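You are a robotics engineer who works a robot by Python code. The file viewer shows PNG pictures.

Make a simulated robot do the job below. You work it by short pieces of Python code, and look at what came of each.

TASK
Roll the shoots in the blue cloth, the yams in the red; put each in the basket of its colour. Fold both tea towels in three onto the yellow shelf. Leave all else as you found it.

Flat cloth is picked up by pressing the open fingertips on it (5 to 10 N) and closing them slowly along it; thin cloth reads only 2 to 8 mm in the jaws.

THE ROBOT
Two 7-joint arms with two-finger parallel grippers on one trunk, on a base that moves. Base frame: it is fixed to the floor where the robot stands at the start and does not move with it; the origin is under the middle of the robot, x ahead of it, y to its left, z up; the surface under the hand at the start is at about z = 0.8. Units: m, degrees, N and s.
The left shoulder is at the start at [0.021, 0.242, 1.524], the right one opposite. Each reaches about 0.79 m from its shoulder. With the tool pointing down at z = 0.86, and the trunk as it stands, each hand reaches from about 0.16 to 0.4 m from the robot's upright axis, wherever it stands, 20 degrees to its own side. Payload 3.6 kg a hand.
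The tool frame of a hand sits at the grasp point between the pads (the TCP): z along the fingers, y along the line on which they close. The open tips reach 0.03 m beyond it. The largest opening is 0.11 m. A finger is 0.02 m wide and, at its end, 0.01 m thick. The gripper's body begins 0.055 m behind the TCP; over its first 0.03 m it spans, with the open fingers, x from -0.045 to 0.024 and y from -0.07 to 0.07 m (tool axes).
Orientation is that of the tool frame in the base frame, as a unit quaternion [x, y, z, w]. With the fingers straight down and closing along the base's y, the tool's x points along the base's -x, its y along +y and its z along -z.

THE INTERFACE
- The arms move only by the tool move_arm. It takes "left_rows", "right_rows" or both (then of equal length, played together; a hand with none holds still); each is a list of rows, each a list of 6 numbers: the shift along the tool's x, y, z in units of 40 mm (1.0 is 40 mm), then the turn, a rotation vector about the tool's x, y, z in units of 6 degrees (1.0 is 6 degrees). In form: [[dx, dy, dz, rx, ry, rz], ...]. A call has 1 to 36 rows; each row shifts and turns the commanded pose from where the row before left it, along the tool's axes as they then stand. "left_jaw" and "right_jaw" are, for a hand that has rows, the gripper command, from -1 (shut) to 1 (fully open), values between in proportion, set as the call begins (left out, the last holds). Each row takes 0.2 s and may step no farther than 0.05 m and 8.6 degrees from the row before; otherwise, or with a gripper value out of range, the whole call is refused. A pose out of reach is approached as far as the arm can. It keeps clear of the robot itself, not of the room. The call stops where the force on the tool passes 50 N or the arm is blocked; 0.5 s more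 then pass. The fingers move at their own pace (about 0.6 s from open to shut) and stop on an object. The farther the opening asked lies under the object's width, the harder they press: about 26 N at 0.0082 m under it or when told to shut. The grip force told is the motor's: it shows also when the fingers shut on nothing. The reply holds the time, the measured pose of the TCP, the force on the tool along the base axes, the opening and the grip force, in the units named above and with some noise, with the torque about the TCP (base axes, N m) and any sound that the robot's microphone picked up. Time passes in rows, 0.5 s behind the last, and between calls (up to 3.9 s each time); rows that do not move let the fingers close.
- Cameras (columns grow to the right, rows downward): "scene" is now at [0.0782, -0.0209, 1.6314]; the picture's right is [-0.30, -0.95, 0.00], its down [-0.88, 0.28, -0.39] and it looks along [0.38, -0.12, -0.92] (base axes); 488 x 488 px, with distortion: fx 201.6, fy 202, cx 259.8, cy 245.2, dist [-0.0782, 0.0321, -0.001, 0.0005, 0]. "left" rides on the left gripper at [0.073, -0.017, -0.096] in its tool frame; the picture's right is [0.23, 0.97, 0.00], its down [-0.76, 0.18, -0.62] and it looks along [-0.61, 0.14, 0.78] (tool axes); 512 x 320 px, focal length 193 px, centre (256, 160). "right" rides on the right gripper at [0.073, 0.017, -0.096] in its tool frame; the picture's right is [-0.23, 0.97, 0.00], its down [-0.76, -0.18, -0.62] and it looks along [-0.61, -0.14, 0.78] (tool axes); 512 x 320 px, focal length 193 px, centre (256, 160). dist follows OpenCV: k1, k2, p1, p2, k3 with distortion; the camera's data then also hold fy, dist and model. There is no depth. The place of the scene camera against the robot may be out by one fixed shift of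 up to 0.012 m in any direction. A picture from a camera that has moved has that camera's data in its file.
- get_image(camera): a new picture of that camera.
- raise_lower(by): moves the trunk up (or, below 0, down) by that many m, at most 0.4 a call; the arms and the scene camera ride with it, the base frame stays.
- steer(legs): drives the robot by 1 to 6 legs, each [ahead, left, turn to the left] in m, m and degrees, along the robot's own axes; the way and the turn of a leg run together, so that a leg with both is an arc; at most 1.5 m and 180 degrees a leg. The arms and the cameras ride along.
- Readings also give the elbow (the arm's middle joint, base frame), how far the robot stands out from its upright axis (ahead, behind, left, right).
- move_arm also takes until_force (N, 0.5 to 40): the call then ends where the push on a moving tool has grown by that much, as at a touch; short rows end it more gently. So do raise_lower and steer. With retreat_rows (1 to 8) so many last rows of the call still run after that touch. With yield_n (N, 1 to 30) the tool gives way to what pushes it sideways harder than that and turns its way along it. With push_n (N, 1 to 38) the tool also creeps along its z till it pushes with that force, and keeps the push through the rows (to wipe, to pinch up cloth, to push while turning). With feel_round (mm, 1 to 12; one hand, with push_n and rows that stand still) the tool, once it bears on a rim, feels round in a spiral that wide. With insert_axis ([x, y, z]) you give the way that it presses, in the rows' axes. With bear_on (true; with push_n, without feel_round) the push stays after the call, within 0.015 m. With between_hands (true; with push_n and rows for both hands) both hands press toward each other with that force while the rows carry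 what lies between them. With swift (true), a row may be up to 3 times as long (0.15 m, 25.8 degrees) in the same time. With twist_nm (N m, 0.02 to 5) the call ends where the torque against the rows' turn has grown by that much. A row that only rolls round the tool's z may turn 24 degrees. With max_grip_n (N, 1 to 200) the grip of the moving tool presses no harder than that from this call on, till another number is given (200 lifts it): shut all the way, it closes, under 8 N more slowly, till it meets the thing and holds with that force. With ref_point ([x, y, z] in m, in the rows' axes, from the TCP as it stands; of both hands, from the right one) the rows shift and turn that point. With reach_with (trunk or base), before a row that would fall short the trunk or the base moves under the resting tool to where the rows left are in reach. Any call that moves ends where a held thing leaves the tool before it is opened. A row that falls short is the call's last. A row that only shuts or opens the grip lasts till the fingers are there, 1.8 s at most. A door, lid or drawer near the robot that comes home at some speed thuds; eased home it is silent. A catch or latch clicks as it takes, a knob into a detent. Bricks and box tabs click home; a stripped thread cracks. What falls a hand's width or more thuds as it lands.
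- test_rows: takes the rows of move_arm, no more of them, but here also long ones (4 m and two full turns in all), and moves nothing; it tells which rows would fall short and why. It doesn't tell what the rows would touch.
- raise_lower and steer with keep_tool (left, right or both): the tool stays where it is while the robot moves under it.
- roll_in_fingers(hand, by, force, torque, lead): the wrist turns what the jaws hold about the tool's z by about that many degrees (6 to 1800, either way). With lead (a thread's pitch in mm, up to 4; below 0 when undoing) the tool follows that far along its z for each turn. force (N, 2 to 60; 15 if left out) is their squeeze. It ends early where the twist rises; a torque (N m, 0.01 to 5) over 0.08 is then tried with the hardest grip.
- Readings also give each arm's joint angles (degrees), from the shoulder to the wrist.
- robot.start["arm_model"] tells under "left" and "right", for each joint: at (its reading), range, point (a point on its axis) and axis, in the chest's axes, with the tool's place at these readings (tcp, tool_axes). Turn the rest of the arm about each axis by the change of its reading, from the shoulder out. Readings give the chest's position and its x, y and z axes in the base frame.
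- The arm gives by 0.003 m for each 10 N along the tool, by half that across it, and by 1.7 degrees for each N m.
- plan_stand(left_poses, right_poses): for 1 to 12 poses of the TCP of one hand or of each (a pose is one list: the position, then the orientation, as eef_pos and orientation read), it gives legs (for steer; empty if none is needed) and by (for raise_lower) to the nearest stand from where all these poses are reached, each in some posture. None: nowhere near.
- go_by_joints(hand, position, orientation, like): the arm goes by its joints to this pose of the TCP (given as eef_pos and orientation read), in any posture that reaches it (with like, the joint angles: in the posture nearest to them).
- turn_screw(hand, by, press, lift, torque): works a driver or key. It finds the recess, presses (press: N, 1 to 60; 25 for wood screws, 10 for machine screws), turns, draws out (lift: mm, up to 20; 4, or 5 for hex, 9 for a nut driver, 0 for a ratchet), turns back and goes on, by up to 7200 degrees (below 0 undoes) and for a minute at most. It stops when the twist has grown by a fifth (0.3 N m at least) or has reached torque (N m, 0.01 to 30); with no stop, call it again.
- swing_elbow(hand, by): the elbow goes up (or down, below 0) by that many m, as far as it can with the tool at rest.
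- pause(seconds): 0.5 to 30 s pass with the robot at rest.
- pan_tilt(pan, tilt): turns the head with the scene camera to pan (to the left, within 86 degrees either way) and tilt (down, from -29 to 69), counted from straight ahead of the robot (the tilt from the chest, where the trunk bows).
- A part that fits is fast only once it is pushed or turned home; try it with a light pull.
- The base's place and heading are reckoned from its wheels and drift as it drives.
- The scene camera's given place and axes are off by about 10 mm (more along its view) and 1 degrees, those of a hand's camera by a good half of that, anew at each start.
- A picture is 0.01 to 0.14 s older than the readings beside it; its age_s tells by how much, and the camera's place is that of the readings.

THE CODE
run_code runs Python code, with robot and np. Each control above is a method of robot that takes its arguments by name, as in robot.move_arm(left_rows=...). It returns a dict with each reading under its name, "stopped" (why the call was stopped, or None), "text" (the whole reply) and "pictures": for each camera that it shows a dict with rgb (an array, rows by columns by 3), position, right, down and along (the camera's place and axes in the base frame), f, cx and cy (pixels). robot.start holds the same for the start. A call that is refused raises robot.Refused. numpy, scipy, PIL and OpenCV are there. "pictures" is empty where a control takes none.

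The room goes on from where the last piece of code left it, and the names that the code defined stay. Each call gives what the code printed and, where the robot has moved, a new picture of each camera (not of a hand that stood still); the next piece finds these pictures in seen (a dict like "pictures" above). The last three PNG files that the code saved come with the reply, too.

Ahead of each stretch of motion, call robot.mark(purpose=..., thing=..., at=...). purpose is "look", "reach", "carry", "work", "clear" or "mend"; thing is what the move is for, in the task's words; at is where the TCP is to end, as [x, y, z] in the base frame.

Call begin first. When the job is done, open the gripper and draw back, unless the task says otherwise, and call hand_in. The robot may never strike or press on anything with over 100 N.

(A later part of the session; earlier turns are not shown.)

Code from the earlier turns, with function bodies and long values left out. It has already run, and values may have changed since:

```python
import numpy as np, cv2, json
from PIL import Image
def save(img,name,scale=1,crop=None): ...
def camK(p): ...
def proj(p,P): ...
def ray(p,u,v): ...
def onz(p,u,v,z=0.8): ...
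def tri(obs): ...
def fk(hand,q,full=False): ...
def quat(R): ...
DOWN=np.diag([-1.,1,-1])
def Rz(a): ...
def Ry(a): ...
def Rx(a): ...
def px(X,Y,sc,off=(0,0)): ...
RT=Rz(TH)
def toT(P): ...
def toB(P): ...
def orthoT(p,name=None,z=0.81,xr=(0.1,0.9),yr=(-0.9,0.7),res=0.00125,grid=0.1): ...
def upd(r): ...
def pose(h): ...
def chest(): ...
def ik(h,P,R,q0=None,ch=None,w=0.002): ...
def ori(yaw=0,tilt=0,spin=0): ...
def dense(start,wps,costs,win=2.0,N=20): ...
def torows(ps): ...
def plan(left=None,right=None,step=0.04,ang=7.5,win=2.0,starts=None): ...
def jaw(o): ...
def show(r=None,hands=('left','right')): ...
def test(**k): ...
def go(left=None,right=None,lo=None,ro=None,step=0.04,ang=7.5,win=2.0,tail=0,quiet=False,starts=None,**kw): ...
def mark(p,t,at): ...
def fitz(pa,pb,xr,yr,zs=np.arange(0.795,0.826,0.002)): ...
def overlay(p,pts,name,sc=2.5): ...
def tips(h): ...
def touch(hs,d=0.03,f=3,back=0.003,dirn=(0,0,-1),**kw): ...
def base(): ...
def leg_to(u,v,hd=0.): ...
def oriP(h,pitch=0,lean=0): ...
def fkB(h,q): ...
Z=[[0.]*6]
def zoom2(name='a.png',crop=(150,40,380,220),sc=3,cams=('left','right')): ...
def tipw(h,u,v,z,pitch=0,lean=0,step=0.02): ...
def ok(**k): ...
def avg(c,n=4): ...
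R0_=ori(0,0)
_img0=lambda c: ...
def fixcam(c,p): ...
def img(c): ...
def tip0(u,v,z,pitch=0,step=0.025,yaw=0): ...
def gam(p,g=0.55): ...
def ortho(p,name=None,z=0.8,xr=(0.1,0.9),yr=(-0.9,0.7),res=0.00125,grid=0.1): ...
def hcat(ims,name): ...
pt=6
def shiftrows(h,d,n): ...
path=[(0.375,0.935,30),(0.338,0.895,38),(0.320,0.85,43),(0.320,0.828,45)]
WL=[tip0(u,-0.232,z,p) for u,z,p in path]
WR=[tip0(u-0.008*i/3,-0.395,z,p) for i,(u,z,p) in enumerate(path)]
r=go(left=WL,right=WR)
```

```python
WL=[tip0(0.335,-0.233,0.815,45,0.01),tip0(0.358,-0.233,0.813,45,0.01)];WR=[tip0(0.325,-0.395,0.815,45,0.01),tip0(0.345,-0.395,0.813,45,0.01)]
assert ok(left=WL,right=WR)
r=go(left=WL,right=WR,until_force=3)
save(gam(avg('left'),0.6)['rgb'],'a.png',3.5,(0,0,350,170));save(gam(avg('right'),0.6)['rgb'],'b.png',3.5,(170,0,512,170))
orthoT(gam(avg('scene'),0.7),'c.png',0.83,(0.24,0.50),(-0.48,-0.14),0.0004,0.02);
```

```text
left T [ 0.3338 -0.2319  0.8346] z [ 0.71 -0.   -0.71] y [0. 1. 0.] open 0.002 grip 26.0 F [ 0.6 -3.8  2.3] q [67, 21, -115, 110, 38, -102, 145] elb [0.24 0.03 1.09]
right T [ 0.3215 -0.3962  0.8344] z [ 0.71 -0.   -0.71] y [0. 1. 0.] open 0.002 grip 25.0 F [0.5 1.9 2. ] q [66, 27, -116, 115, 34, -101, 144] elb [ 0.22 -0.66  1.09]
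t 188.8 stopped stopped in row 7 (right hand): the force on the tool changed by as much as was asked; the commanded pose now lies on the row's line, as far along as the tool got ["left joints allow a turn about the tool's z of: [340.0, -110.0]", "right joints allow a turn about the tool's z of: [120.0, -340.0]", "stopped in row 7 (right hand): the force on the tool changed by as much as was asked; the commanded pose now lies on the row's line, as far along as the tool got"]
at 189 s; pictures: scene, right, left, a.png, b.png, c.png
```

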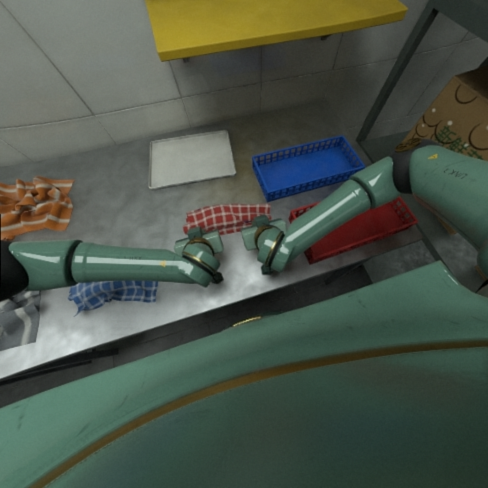

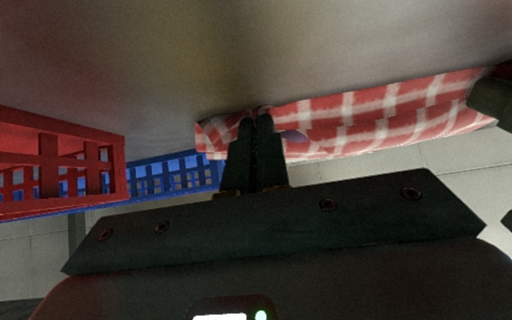

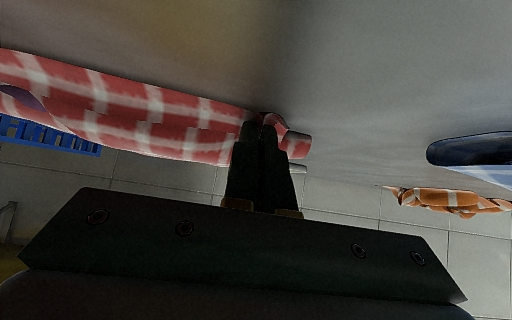

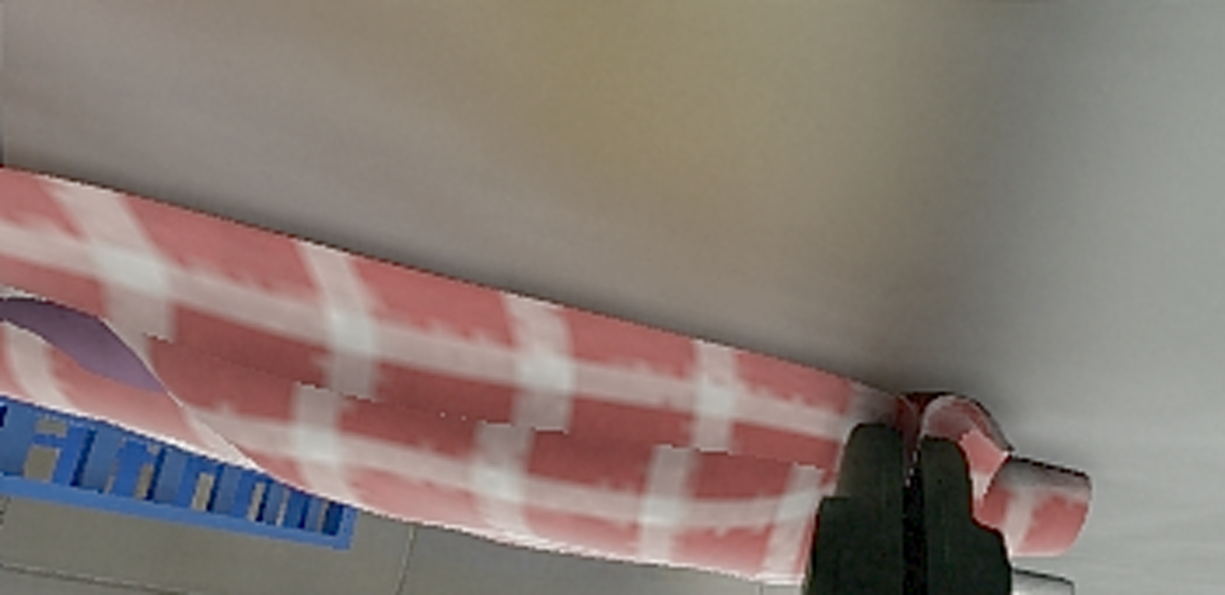

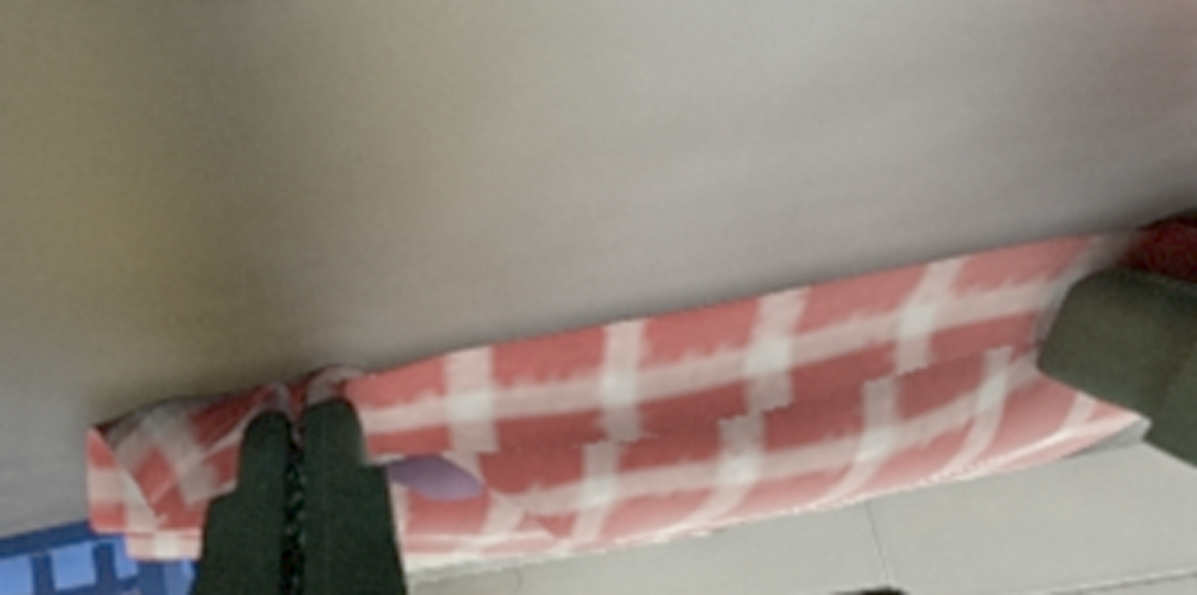

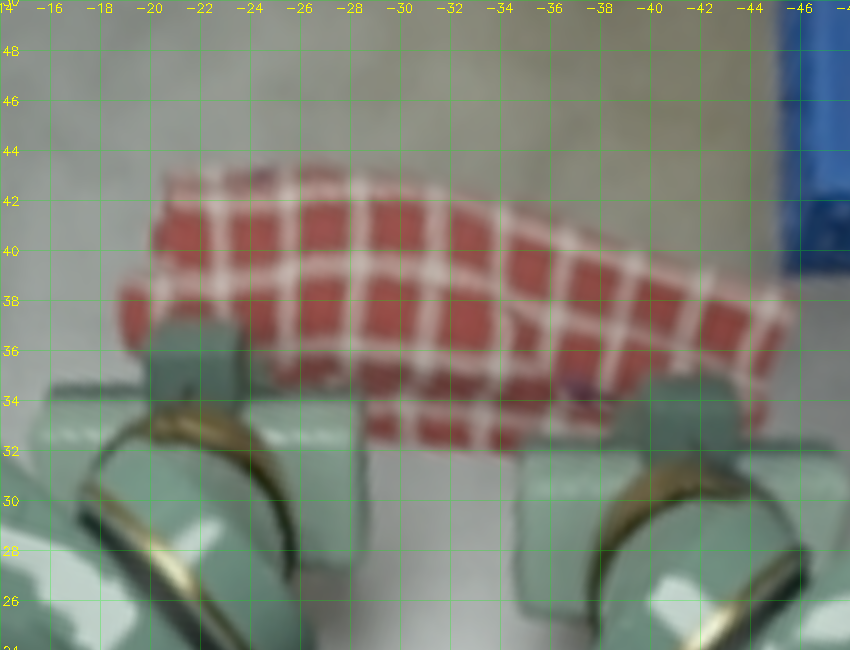

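```python
WL=[tip0(0.325,-0.233,0.814,42,0.012)];WR=[tip0(0.309,-0.395,0.814,42,0.012)]
r=go(left=WL,right=WR,quiet=True)
mark('clear','the red cloth',(0.30,-0.40,0.905))
WL=[tip0(0.324,-0.233,0.814,42,0.002),tip0(0.30,-0.232,0.818,32,0.015),tip0(0.29,-0.21,0.85,15,0.03),tip0(0.30,-0.14,0.885,5,0.04)]
WR=[tip0(0.308,-0.395,0.814,42,0.002),tip0(0.285,-0.396,0.818,32,0.015),tip0(0.275,-0.396,0.85,15,0.03),tip0(0.29,-0.385,0.885,5,0.04)]
assert ok(left=WL,right=WR)
r=go(left=WL,right=WR,lo=0.016,ro=0.016)
L=avg('left');R_=avg('right');save(gam(L,0.7)['rgb'],'a.png',3.5,(0,20,350,220));save(gam(R_,0.7)['rgb'],'b.png',3.5,(170,20,512,220))
orthoT(gam(avg('scene'),0.7),'c.png',0.83,(0.24,0.50),(-0.48,-0.14),0.0004,0.02);
```

```text
left T [ 0.297  -0.1401  0.9151] z [ 0.09 -0.   -1.  ] y [ 0.  1. -0.] open 0.016 grip 0.1 F [-0.7 -1.   0.6] q [81, 43, -101, 122, 91, -93, 112] elb [0.22 0.13 1.17]
right T [ 0.2867 -0.3845  0.9157] z [ 0.08  0.   -1.  ] y [0. 1. 0.] open 0.016 grip 0.0 F [ 0.3 -0.1 -0.4] q [81, 29, -101, 118, 94, -96, 122] elb [ 0.25 -0.67  1.16]
t 192.5 stopped None ["left joints allow a turn about the tool's z of: [280.0, -60.0]", "right joints allow a turn about the tool's z of: [50.0, -290.0]"]
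at 192 s; pictures: scene, right, left, a.png, b.png, c.png
```

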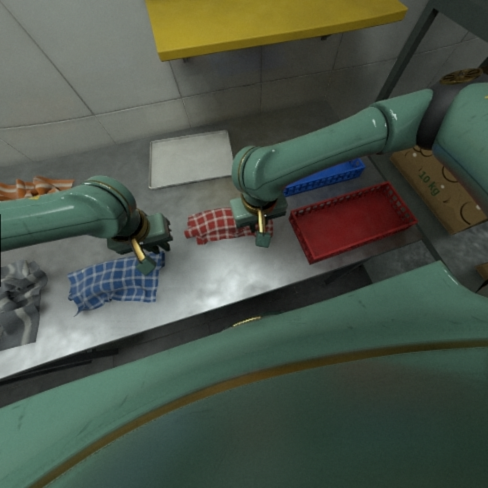

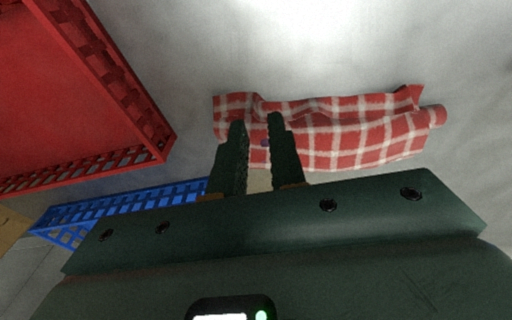

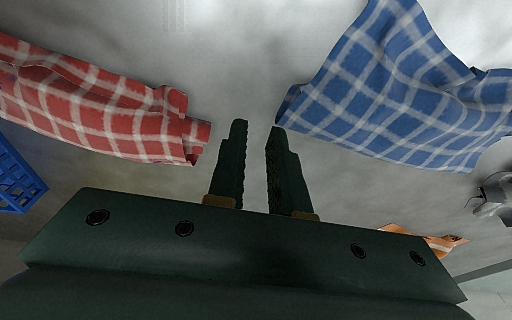

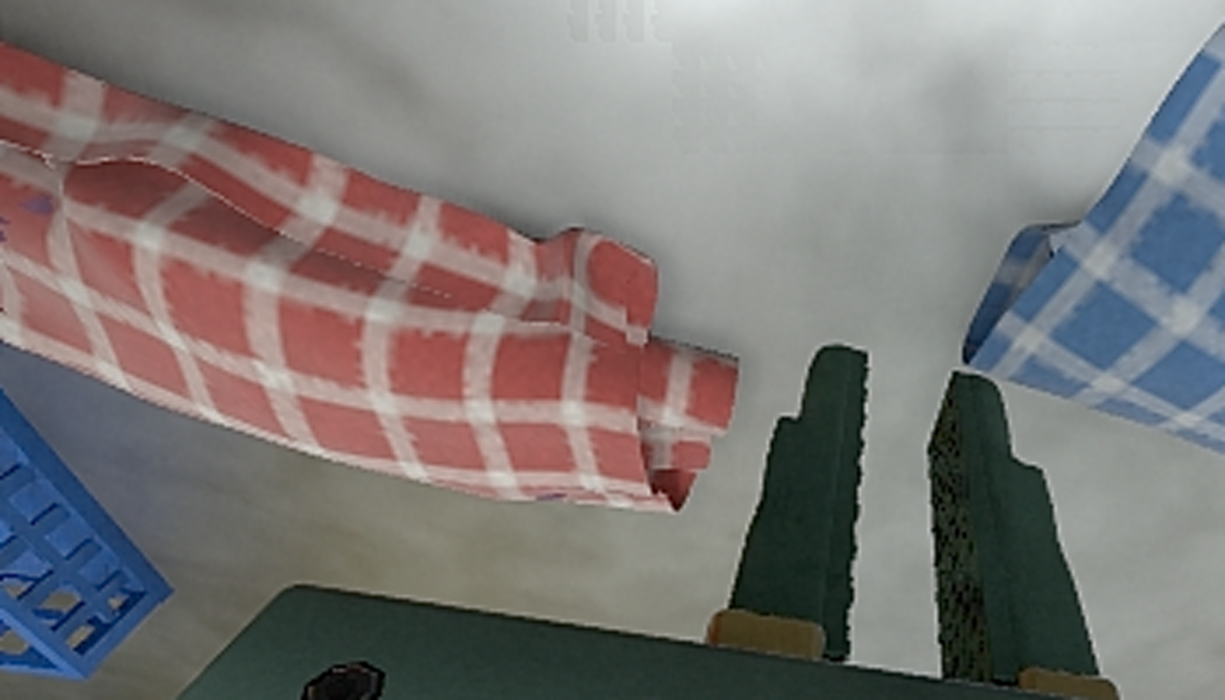

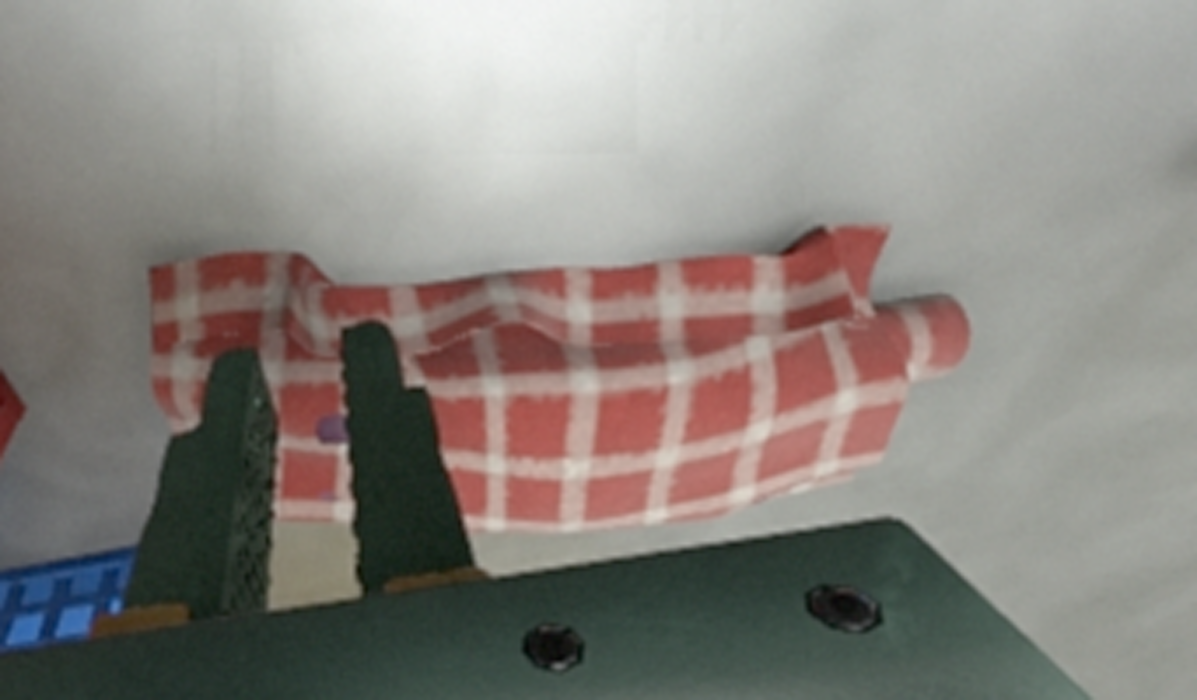

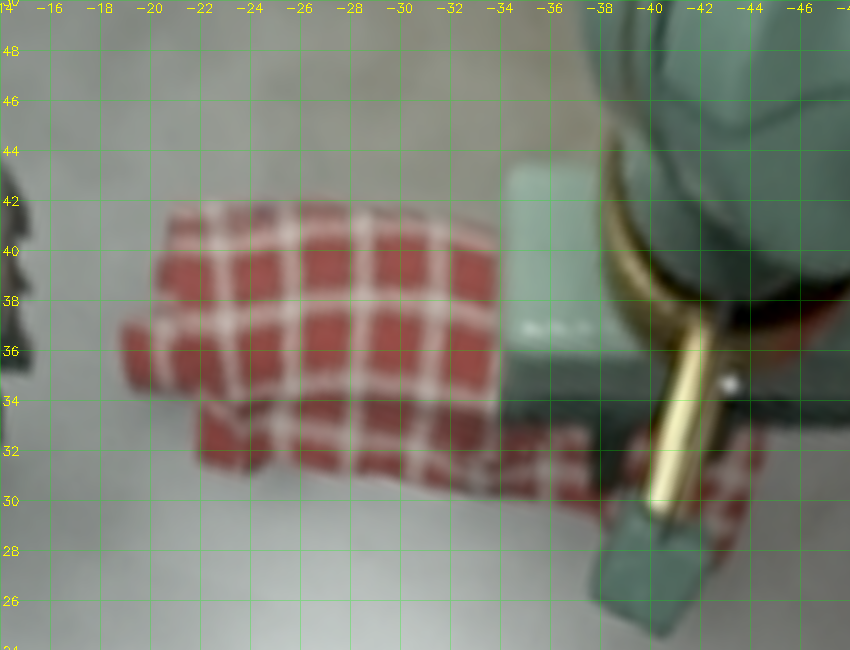

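```python
for n,prs in dict(edge=[((405,357),(62,162)),((505,322),(160,165)),((580,345),(297,238)),((672,345),(397,280)),((770,335),(510,315))],crease=[((402,288),(85,72)),((508,275),(200,118)),((577,270),(335,158)),((668,262),(430,198)),((765,257),(520,235))],top=[((492,380),(147,240)),((582,385),(263,280)),((675,372),(378,315)),((760,348),(485,325))],top2=[((495,462),(152,318)),((577,468),(265,368)),((667,457),(378,400)),((758,432),(482,410))]).items():
    for a,b in prs:
        X,e=tri([(R_,*px(*a,3.5,(170,20))),(L,*px(*b,3.5,(0,20)))]);print(n,toT(X).round(4),e)
```

```text
edge [ 0.3255 -0.3607  0.8244] [0.0028, 0.0028]
edge [ 0.3176 -0.3307  0.8292] [0.0029, 0.0029]
edge [ 0.3337 -0.3073  0.8247] [0.0033, 0.0033]
edge [ 0.3384 -0.2809  0.8278] [0.0032, 0.0032]
edge [ 0.3431 -0.2513  0.8265] [0.0031, 0.0031]
crease [ 0.3082 -0.3576  0.8101] [0.0042, 0.0042]
crease [ 0.3092 -0.3267  0.8167] [0.0033, 0.0033]
crease [ 0.3176 -0.3031  0.8063] [0.004, 0.004]
crease [ 0.3207 -0.2769  0.8095] [0.0032, 0.0032]
crease [ 0.3235 -0.2507  0.814 ] [0.0032, 0.0032]
top [ 0.3344 -0.3365  0.8358] [0.0013, 0.0013]
top [ 0.3402 -0.3103  0.8372] [0.0026, 0.0026]
top [ 0.3439 -0.2826  0.8363] [0.0018, 0.0018]
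top [ 0.3442 -0.2563  0.8314] [0.0025, 0.0025]
top2 [ 0.3558 -0.3389  0.8453] [0.0038, 0.0038]
top2 [ 0.365  -0.3137  0.8459] [0.0033, 0.0033]
top2 [ 0.3695 -0.2852  0.8447] [0.0026, 0.0026]
top2 [ 0.3686 -0.257   0.8417] [0.0027, 0.0027]
at 192 s; pictures: none, as the robot has not moved
```

```python
def fing(h,u,v,z,R,op,side,step=0.015):
    "waypoint that puts the centre of one fingertip (side=+1: the finger on the tool's +y) at (u,v,z)"
    Rt=RT.T@R
    return (np.array([u,v,z])-Rt@np.array([0,side*(op/2+0.005),0.03]),R,step)
Rh=RT@Rz(-8)@Ry(-28)@Rz(90)@DOWN
print(toT(Rh[:,1]),toT(Rh[:,2]))
op=0.10
WR=[fing('right',0.326,-0.333,0.865,Rh,op,1,0.04),fing('right',0.3245,-0.333,0.824,Rh,op,1,0.012)]
W2=[fing('right',0.310,-0.335,0.821,Rh,op,1,0.008),fing('right',0.295,-0.337,0.815,Rh,op,1,0.01),fing('right',0.308,-0.305,0.812,Rh,op,1,0.012),fing('right',0.315,-0.255,0.812,Rh,op,1,0.012),fing('right',0.292,-0.25,0.815,Rh,op,1,0.012),fing('right',0.305,-0.30,0.865,RT@Rz(-8)@Ry(-10)@Rz(90)@DOWN,op,1,0.03)]
WL=[((0.28,-0.03,0.93),R0_)]*2
mark('work','the red cloth',W2[3][0])
assert ok(left=WL,right=WR) and ok(right=WR+W2)
r=go(left=WL,right=WR,ro=op)
save(gam(img('right'),0.7)['rgb'],'a.png',2.5,(60,0,512,220))
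```

```text
[-0.87435481  0.12288255 -0.46947156] [ 0.4649027  -0.06533781 -0.88294759]
left T [ 0.2794 -0.0301  0.9298] z [ 0.01  0.   -1.  ] y [-0.  1.  0.] open 0.016 grip 0.1 F [-0.5 -0.8  0.5] q [82, 64, -100, 126, 98, -91, 93] elb [0.14 0.21 1.2 ]
right T [ 0.3591 -0.3376  0.8754] z [ 0.47 -0.07 -0.88] y [-0.87  0.12 -0.47] open 0.1001 grip 0.1 F [-0.  -0.4 -0.3] q [78, 15, -109, 104, 68, -97, 49] elb [ 0.27 -0.6   1.14]
t 196.2 stopped None ["left joints allow a turn about the tool's z of: [260.0, -80.0]", "right joints allow a turn about the tool's z of: [180.0, -230.0]"]
at 196 s; pictures: scene, right, left, a.png
```

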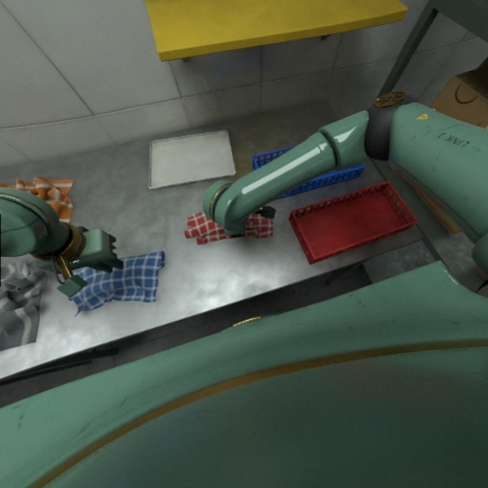

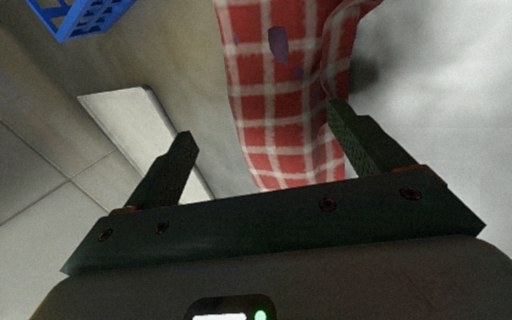

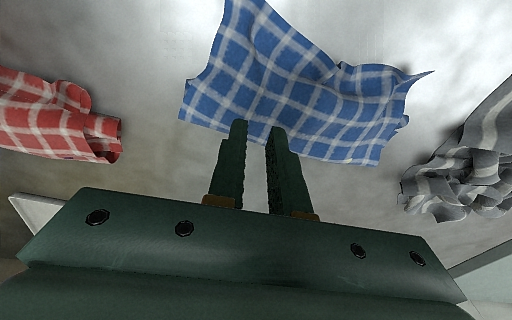

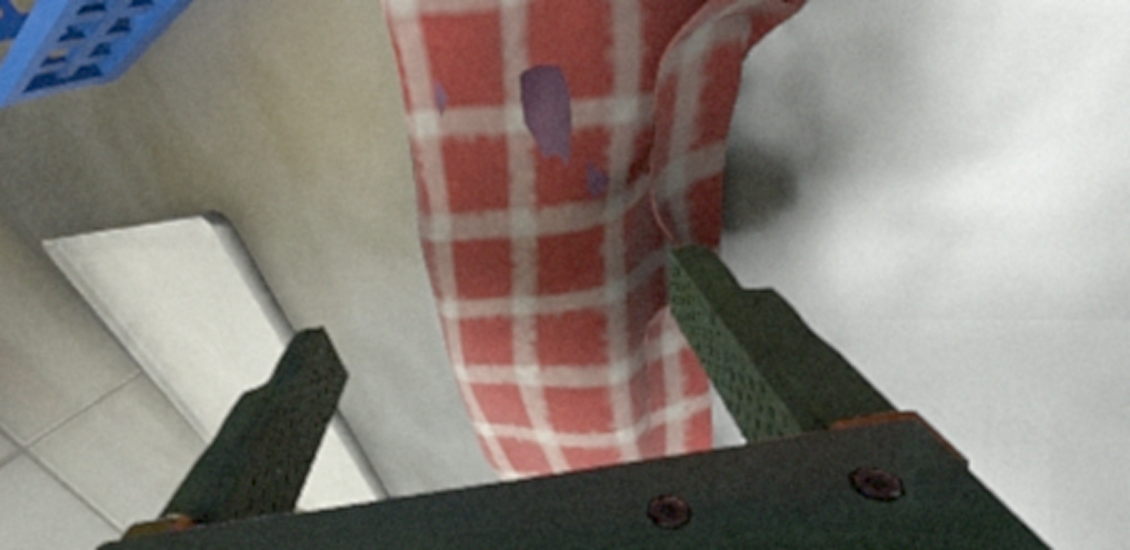

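```python
r=go(right=W2)
save(gam(avg('right'),0.7)['rgb'],'a.png',2.5,(60,0,512,220));save(gam(avg('left'),0.7)['rgb'],'b.png',5,(0,40,160,190))
orthoT(gam(avg('scene'),0.7),'c.png',0.83,(0.24,0.50),(-0.48,-0.14),0.0004,0.02);
```

```text
right T [ 0.3532 -0.3068  0.9047] z [ 0.17 -0.02 -0.99] y [-0.98  0.14 -0.17] open 0.1001 grip 0.1 F [ 0.4 -0.   0. ] q [79, 13, -99, 97, 92, -96, 35] elb [ 0.27 -0.58  1.15]
t 200.2 stopped None ["right joints allow a turn about the tool's z of: [130.0, -200.0]"]
at 200 s; pictures: scene, right, a.png, b.png, c.png
```

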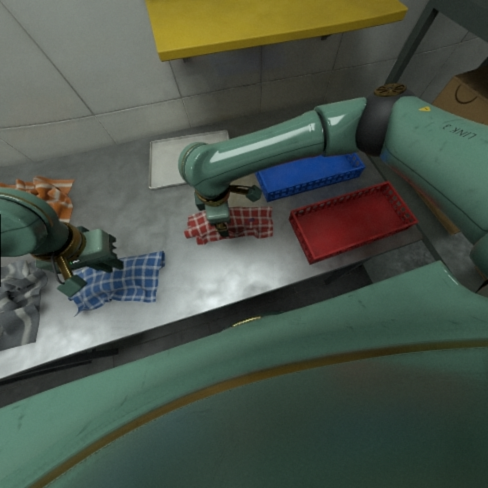

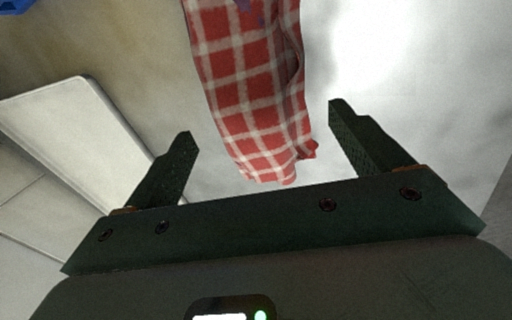

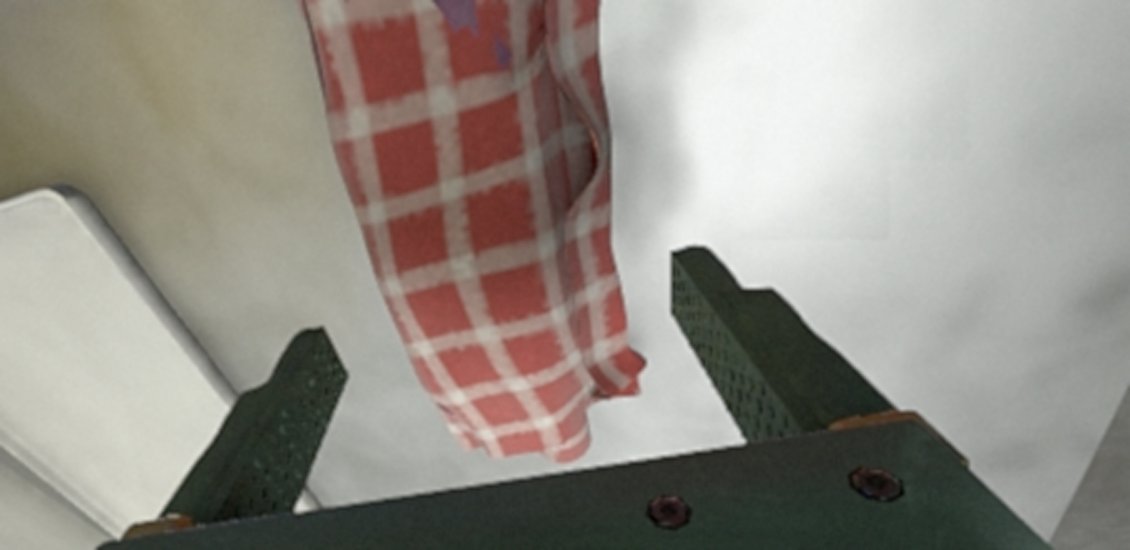

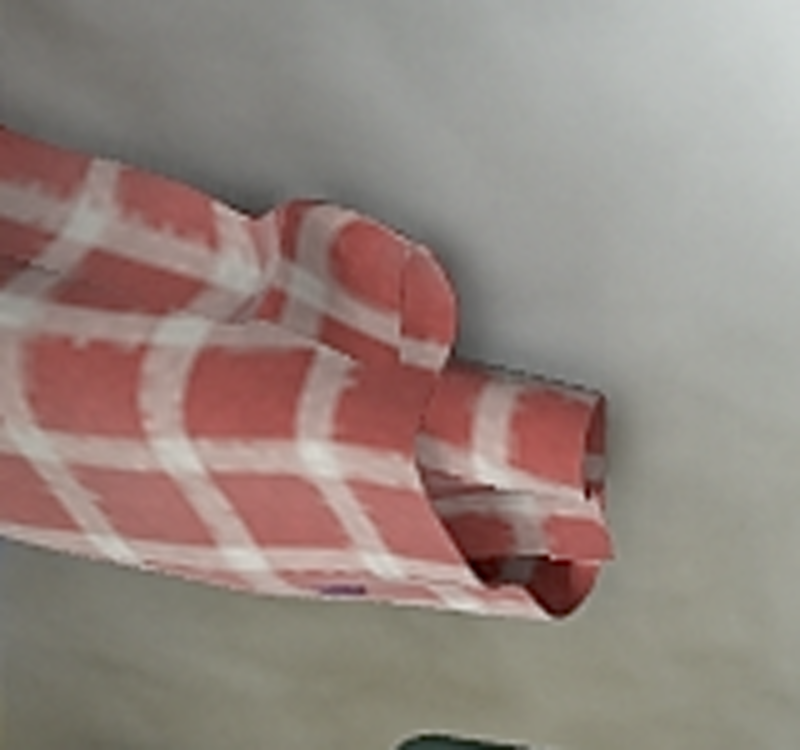

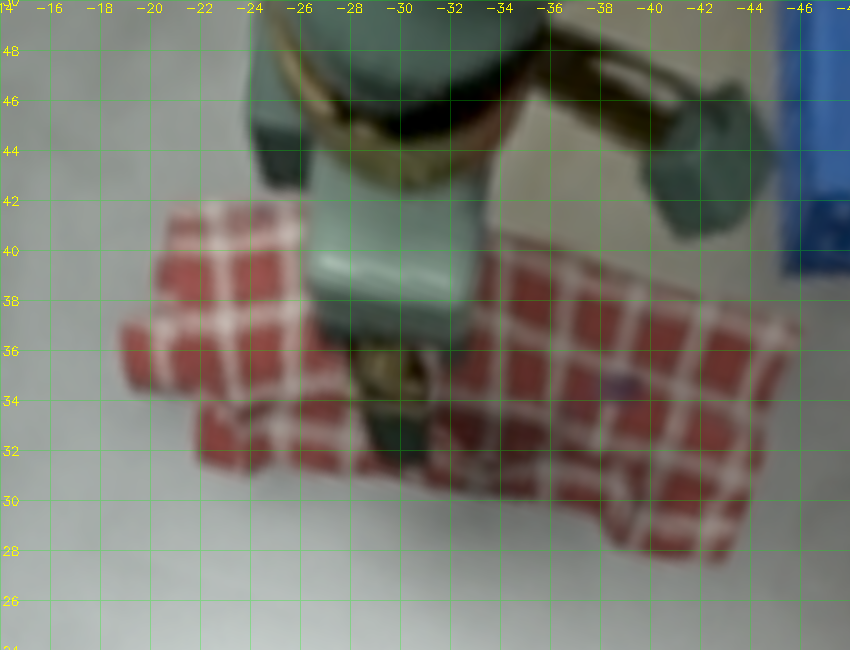

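```python
Rn=avg('right')
for a,b,c_ in[((550,45),(405,357),(62,162)),((597,150),(505,322),(160,165)),((567,232),(580,345),(297,238))]:
    X,e=tri([(Rn,*px(*a,2.5,(60,0))),(R_,*px(*b,3.5,(170,20))),(L,*px(*c_,3.5,(0,20)))]);print(toT(X).round(4),e)
    X,e=tri([(Rn,*px(*a,2.5,(60,0))),(R_,*px(*b,3.5,(170,20)))]);print('  ',toT(X).round(4),e)
mark('mend','the red cloth',(0.35,-0.26,0.87))
WR=[fing('right',0.330,-0.331,0.85,Rh,op,1,0.03),fing('right',0.327,-0.331,0.829,Rh,op,1,0.01),fing('right',0.320,-0.331,0.818,Rh,op,1,0.006),fing('right',0.314,-0.322,0.816,Rh,op,1,0.006)]
r=go(right=WR,win=1.3)
save(gam(img('right'),0.7)['rgb'],'a.png',4,(220,0,420,200))
```

```text
[ 0.3267 -0.3617  0.8231] [0.0011, 0.0028, 0.0032]
   [ 0.327  -0.3618  0.8273] [0.001, 0.001]
[ 0.3192 -0.3314  0.8277] [0.0015, 0.0024, 0.0037]
   [ 0.3207 -0.3314  0.8296] [0.0007, 0.0007]
[ 0.3355 -0.3076  0.8234] [0.0019, 0.0026, 0.0043]
   [ 0.3372 -0.3075  0.8251] [0.0005, 0.0005]
right T [ 0.3481 -0.3274  0.8682] z [ 0.46 -0.07 -0.88] y [-0.87  0.13 -0.47] open 0.1001 grip 0.1 F [ 0.2 -0.4  0.3] q [75, 14, -107, 104, 67, -100, 50] elb [ 0.26 -0.59  1.13]
t 202.5 stopped None ["right joints allow a turn about the tool's z of: [180.0, -240.0]"]
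at 203 s; pictures: scene, right, a.png
```

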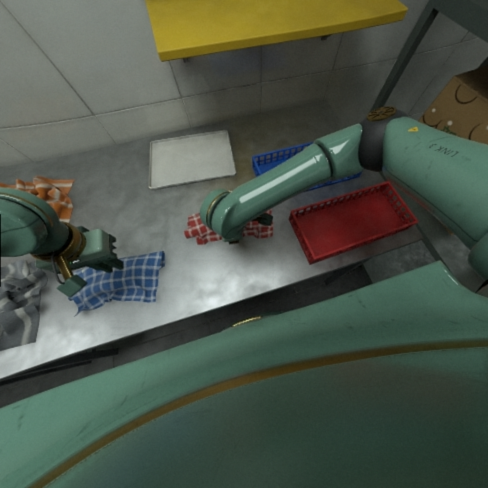

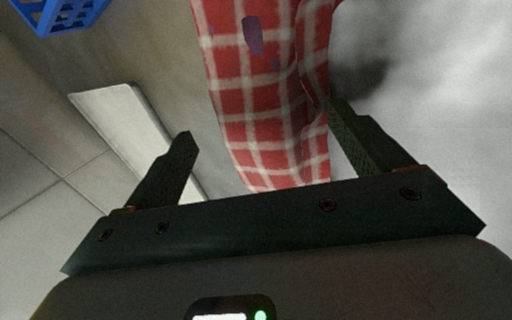

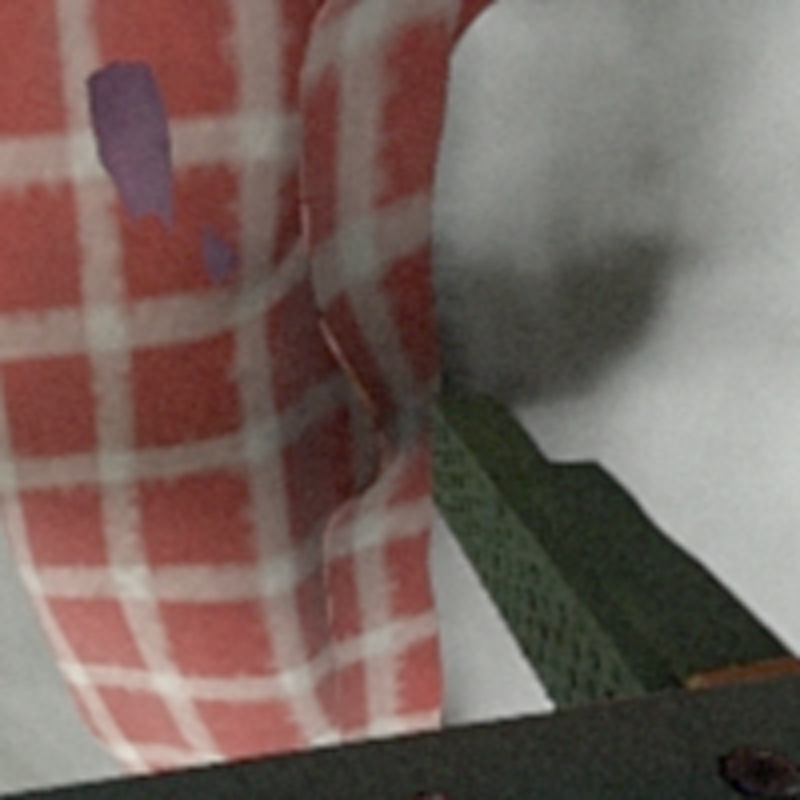

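```python
Rq=avg('right');p,R=pose('right');print(toT(p),[toT(x).round(4).tolist() for x in tips('right')])
pts=tips('right')+[toB(x) for x in[(0.3267,-0.3617,0.8231),(0.3192,-0.3314,0.8277),(0.3355,-0.3076,0.8234),(0.3082,-0.3576,0.8101),(0.3092,-0.3267,0.8167),(0.3176,-0.3031,0.8063)]]
overlay(gam(Rq,0.7),pts,'t.png',5);Image.open('t.png').crop((150*5,20*5,400*5,190*5)).save('a.png')
for a,b in[((310,280),(550,45)),((385,445),(597,150)),((330,550),(567,232))]:
    X,e=tri([(Rq,*px(*a,4,(220,0))),(Rn,*px(*b,2.5,(60,0)))]);print(toT(X).round(4),e)
```

```text
[ 0.34805256 -0.32739294  0.8682    ] [[0.4072, -0.3258, 0.8652], [0.4159, -0.3271, 0.8699], [0.3197, -0.3133, 0.8182], [0.311, -0.312, 0.8135], [0.4043, -0.3456, 0.8653], [0.413, -0.3469, 0.87], [0.3168, -0.3331, 0.8182], [0.3081, -0.3318, 0.8135]]
[ 0.3257 -0.3618  0.8329] [0.0015, 0.0015]
[ 0.3204 -0.3317  0.8293] [0.0004, 0.0004]
[ 0.3375 -0.3071  0.8226] [0.0001, 0.0001]
at 203 s; pictures: a.png
```

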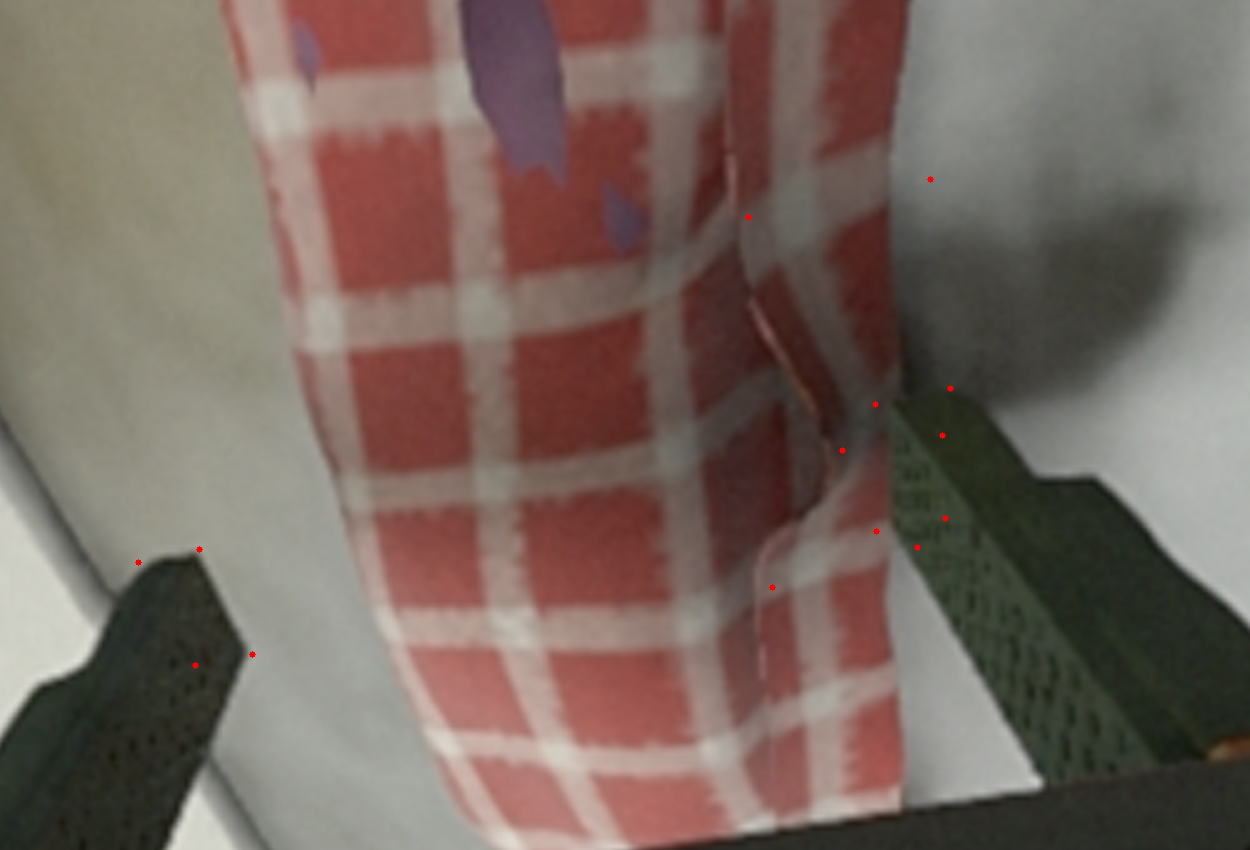

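```python
Rr=RT@Rz(-10)@Rz(90)@DOWN
mark('reach','the red roll',(0.377,-0.31,0.842))
WR=[fing('right',0.312,-0.315,0.85,RT@Rz(-9)@Ry(-18)@Rz(90)@DOWN,op,1,0.02),((0.377,-0.311,0.885),Rr,0.02),((0.377,-0.311,0.842),Rr,0.012)]
assert ok(right=WR)
r=go(right=WR,ro=0.096,until_force=5)
save(gam(img('right'),0.7)['rgb'],'a.png',2.5,(60,0,512,220))
```

```text
right T [ 0.3774 -0.311   0.8423] z [ 0.  0. -1.] y [-0.99  0.17 -0.  ] open 0.096 grip 0.1 F [ 0.2 -0.2 -0.4] q [72, 10, -97, 77, 95, -89, 17] elb [ 0.26 -0.56  1.12]
t 206.5 stopped None ["right joints allow a turn about the tool's z of: [170.0, -190.0]"]
at 206 s; pictures: scene, right, a.png
```

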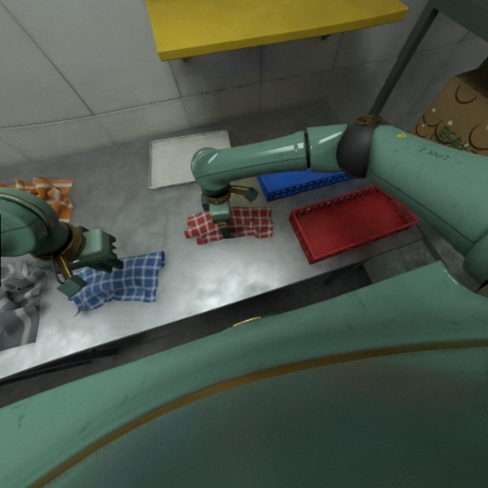

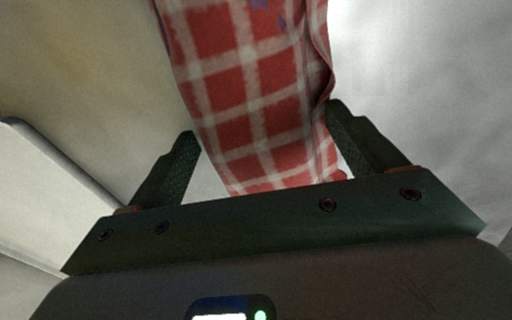

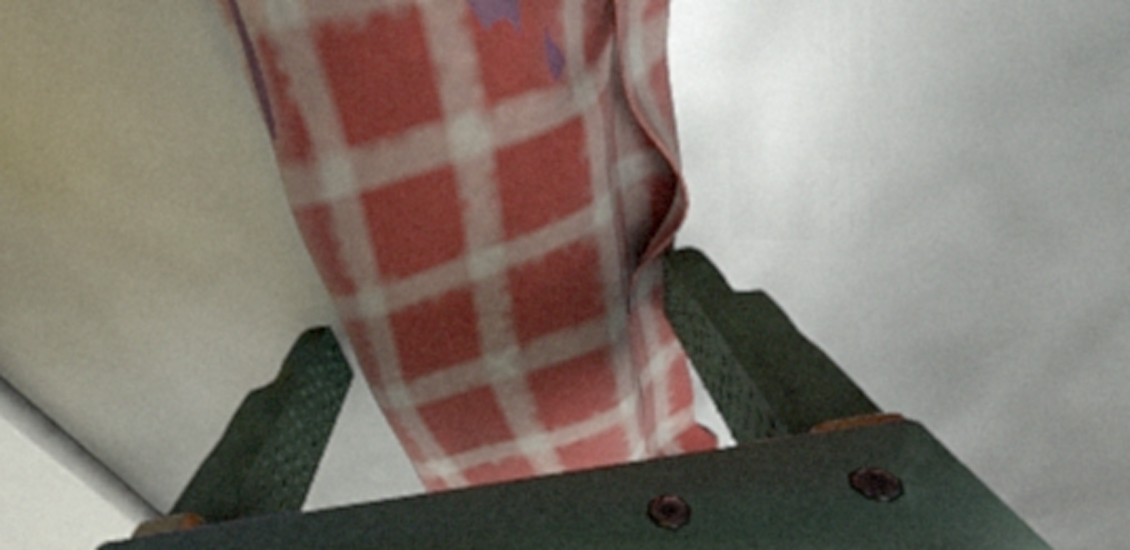

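```python
r=go(right=[((0.377,-0.311,0.841),Rr)],ro=0.0,max_grip_n=10,win=1,tail=5)
mark('carry','the red roll',(0.25,-0.66,0.85))
r=go(right=[((0.377,-0.311,0.865),Rr,0.01),((0.36,-0.33,0.925),Rr,0.02)],tail=2)
save(gam(avg('right'),0.7)['rgb'],'a.png',2.5,(60,0,512,220));save(gam(avg('left'),0.7)['rgb'],'b.png',4,(0,40,200,240))
orthoT(gam(avg('scene'),0.7),'c.png',0.85,(0.1,0.62),(-0.9,-0.14),0.0007,0.02);
```

```text
right T [ 0.3772 -0.311   0.8405] z [-0. -0. -1.] y [-0.99  0.17 -0.  ] open 0.0757 grip 8.0 F [ 1.2 -0.2 -0.3] q [72, 9, -97, 77, 96, -90, 17] elb [ 0.26 -0.56  1.12]
t 208.1 stopped None ["right joints allow a turn about the tool's z of: [150.0, -190.0]"]
right T [ 0.3594 -0.3296  0.9259] z [ 0.  0. -1.] y [-0.98  0.18  0.  ] open 0.0757 grip 8.2 F [ 0.3 -0.2 -4.1] q [82, 17, -96, 94, 106, -97, 28] elb [ 0.27 -0.6   1.17]
t 210.4 stopped None ["right joints allow a turn about the tool's z of: [150.0, -200.0]"]
at 211 s; pictures: scene, right, a.png, b.png, c.png
```

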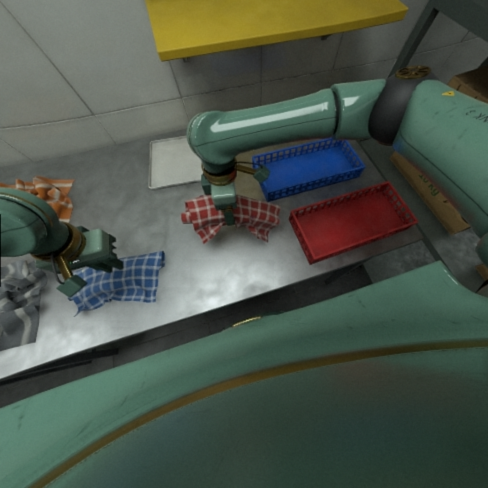

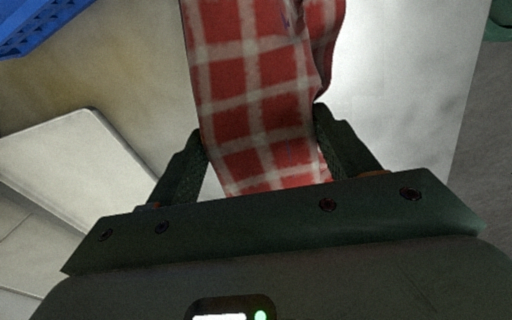

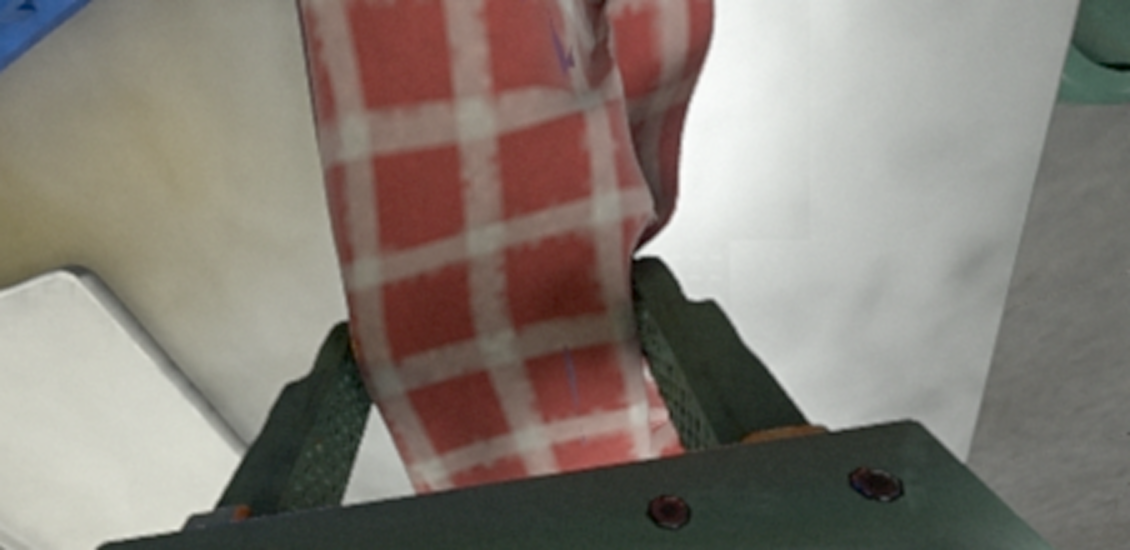

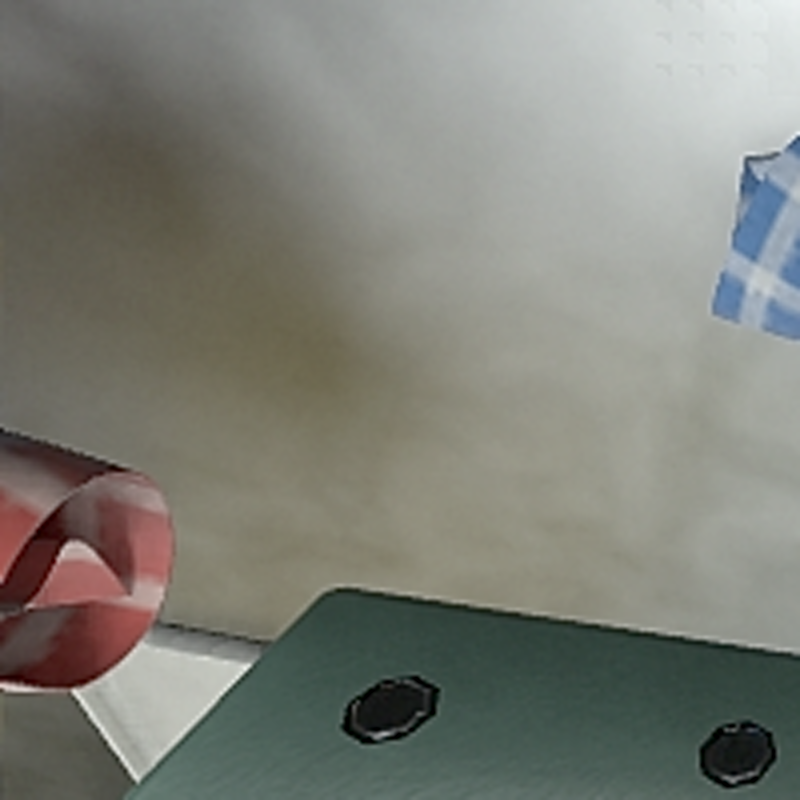

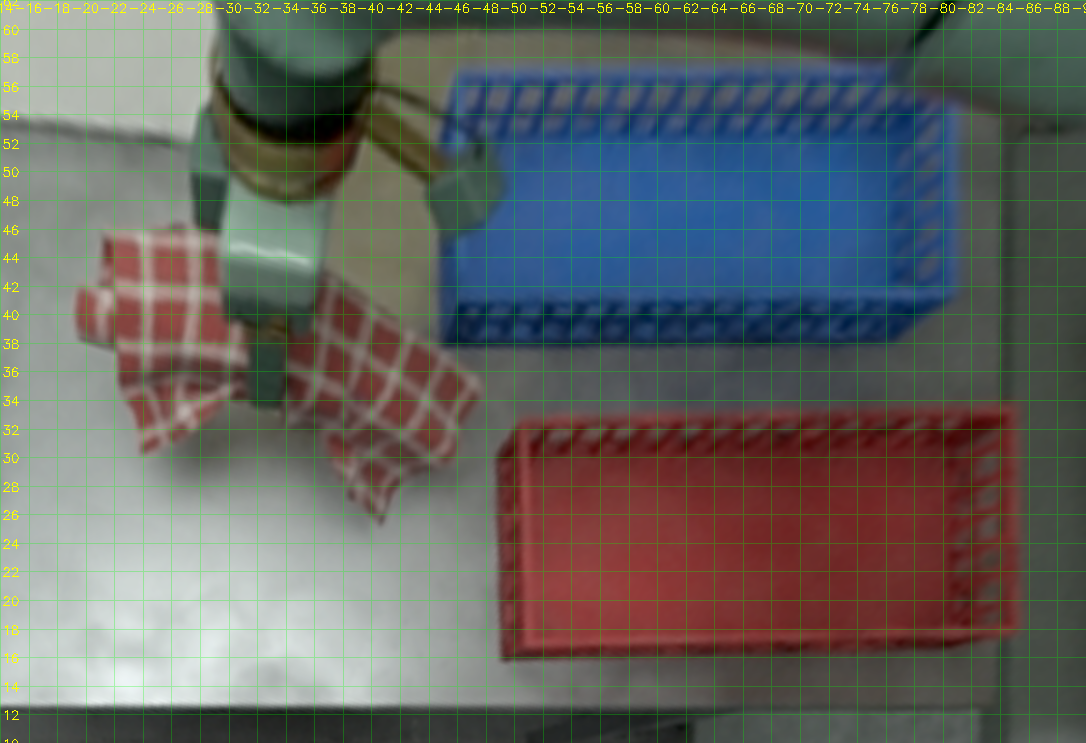

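```python
S6=avg('scene')
mark('look','the red basket',toT(pose('right')[0]))
r=upd(robot.pan_tilt(pan=-60,tilt=45))
S7=avg('scene');save(gam(S7,0.7)['rgb'],'a.png',2.2);save(gam(S6,0.7)['rgb'],'b.png',4,(290,0,488,300))
```

```text
at 212 s; pictures: scene, a.png, b.png
```

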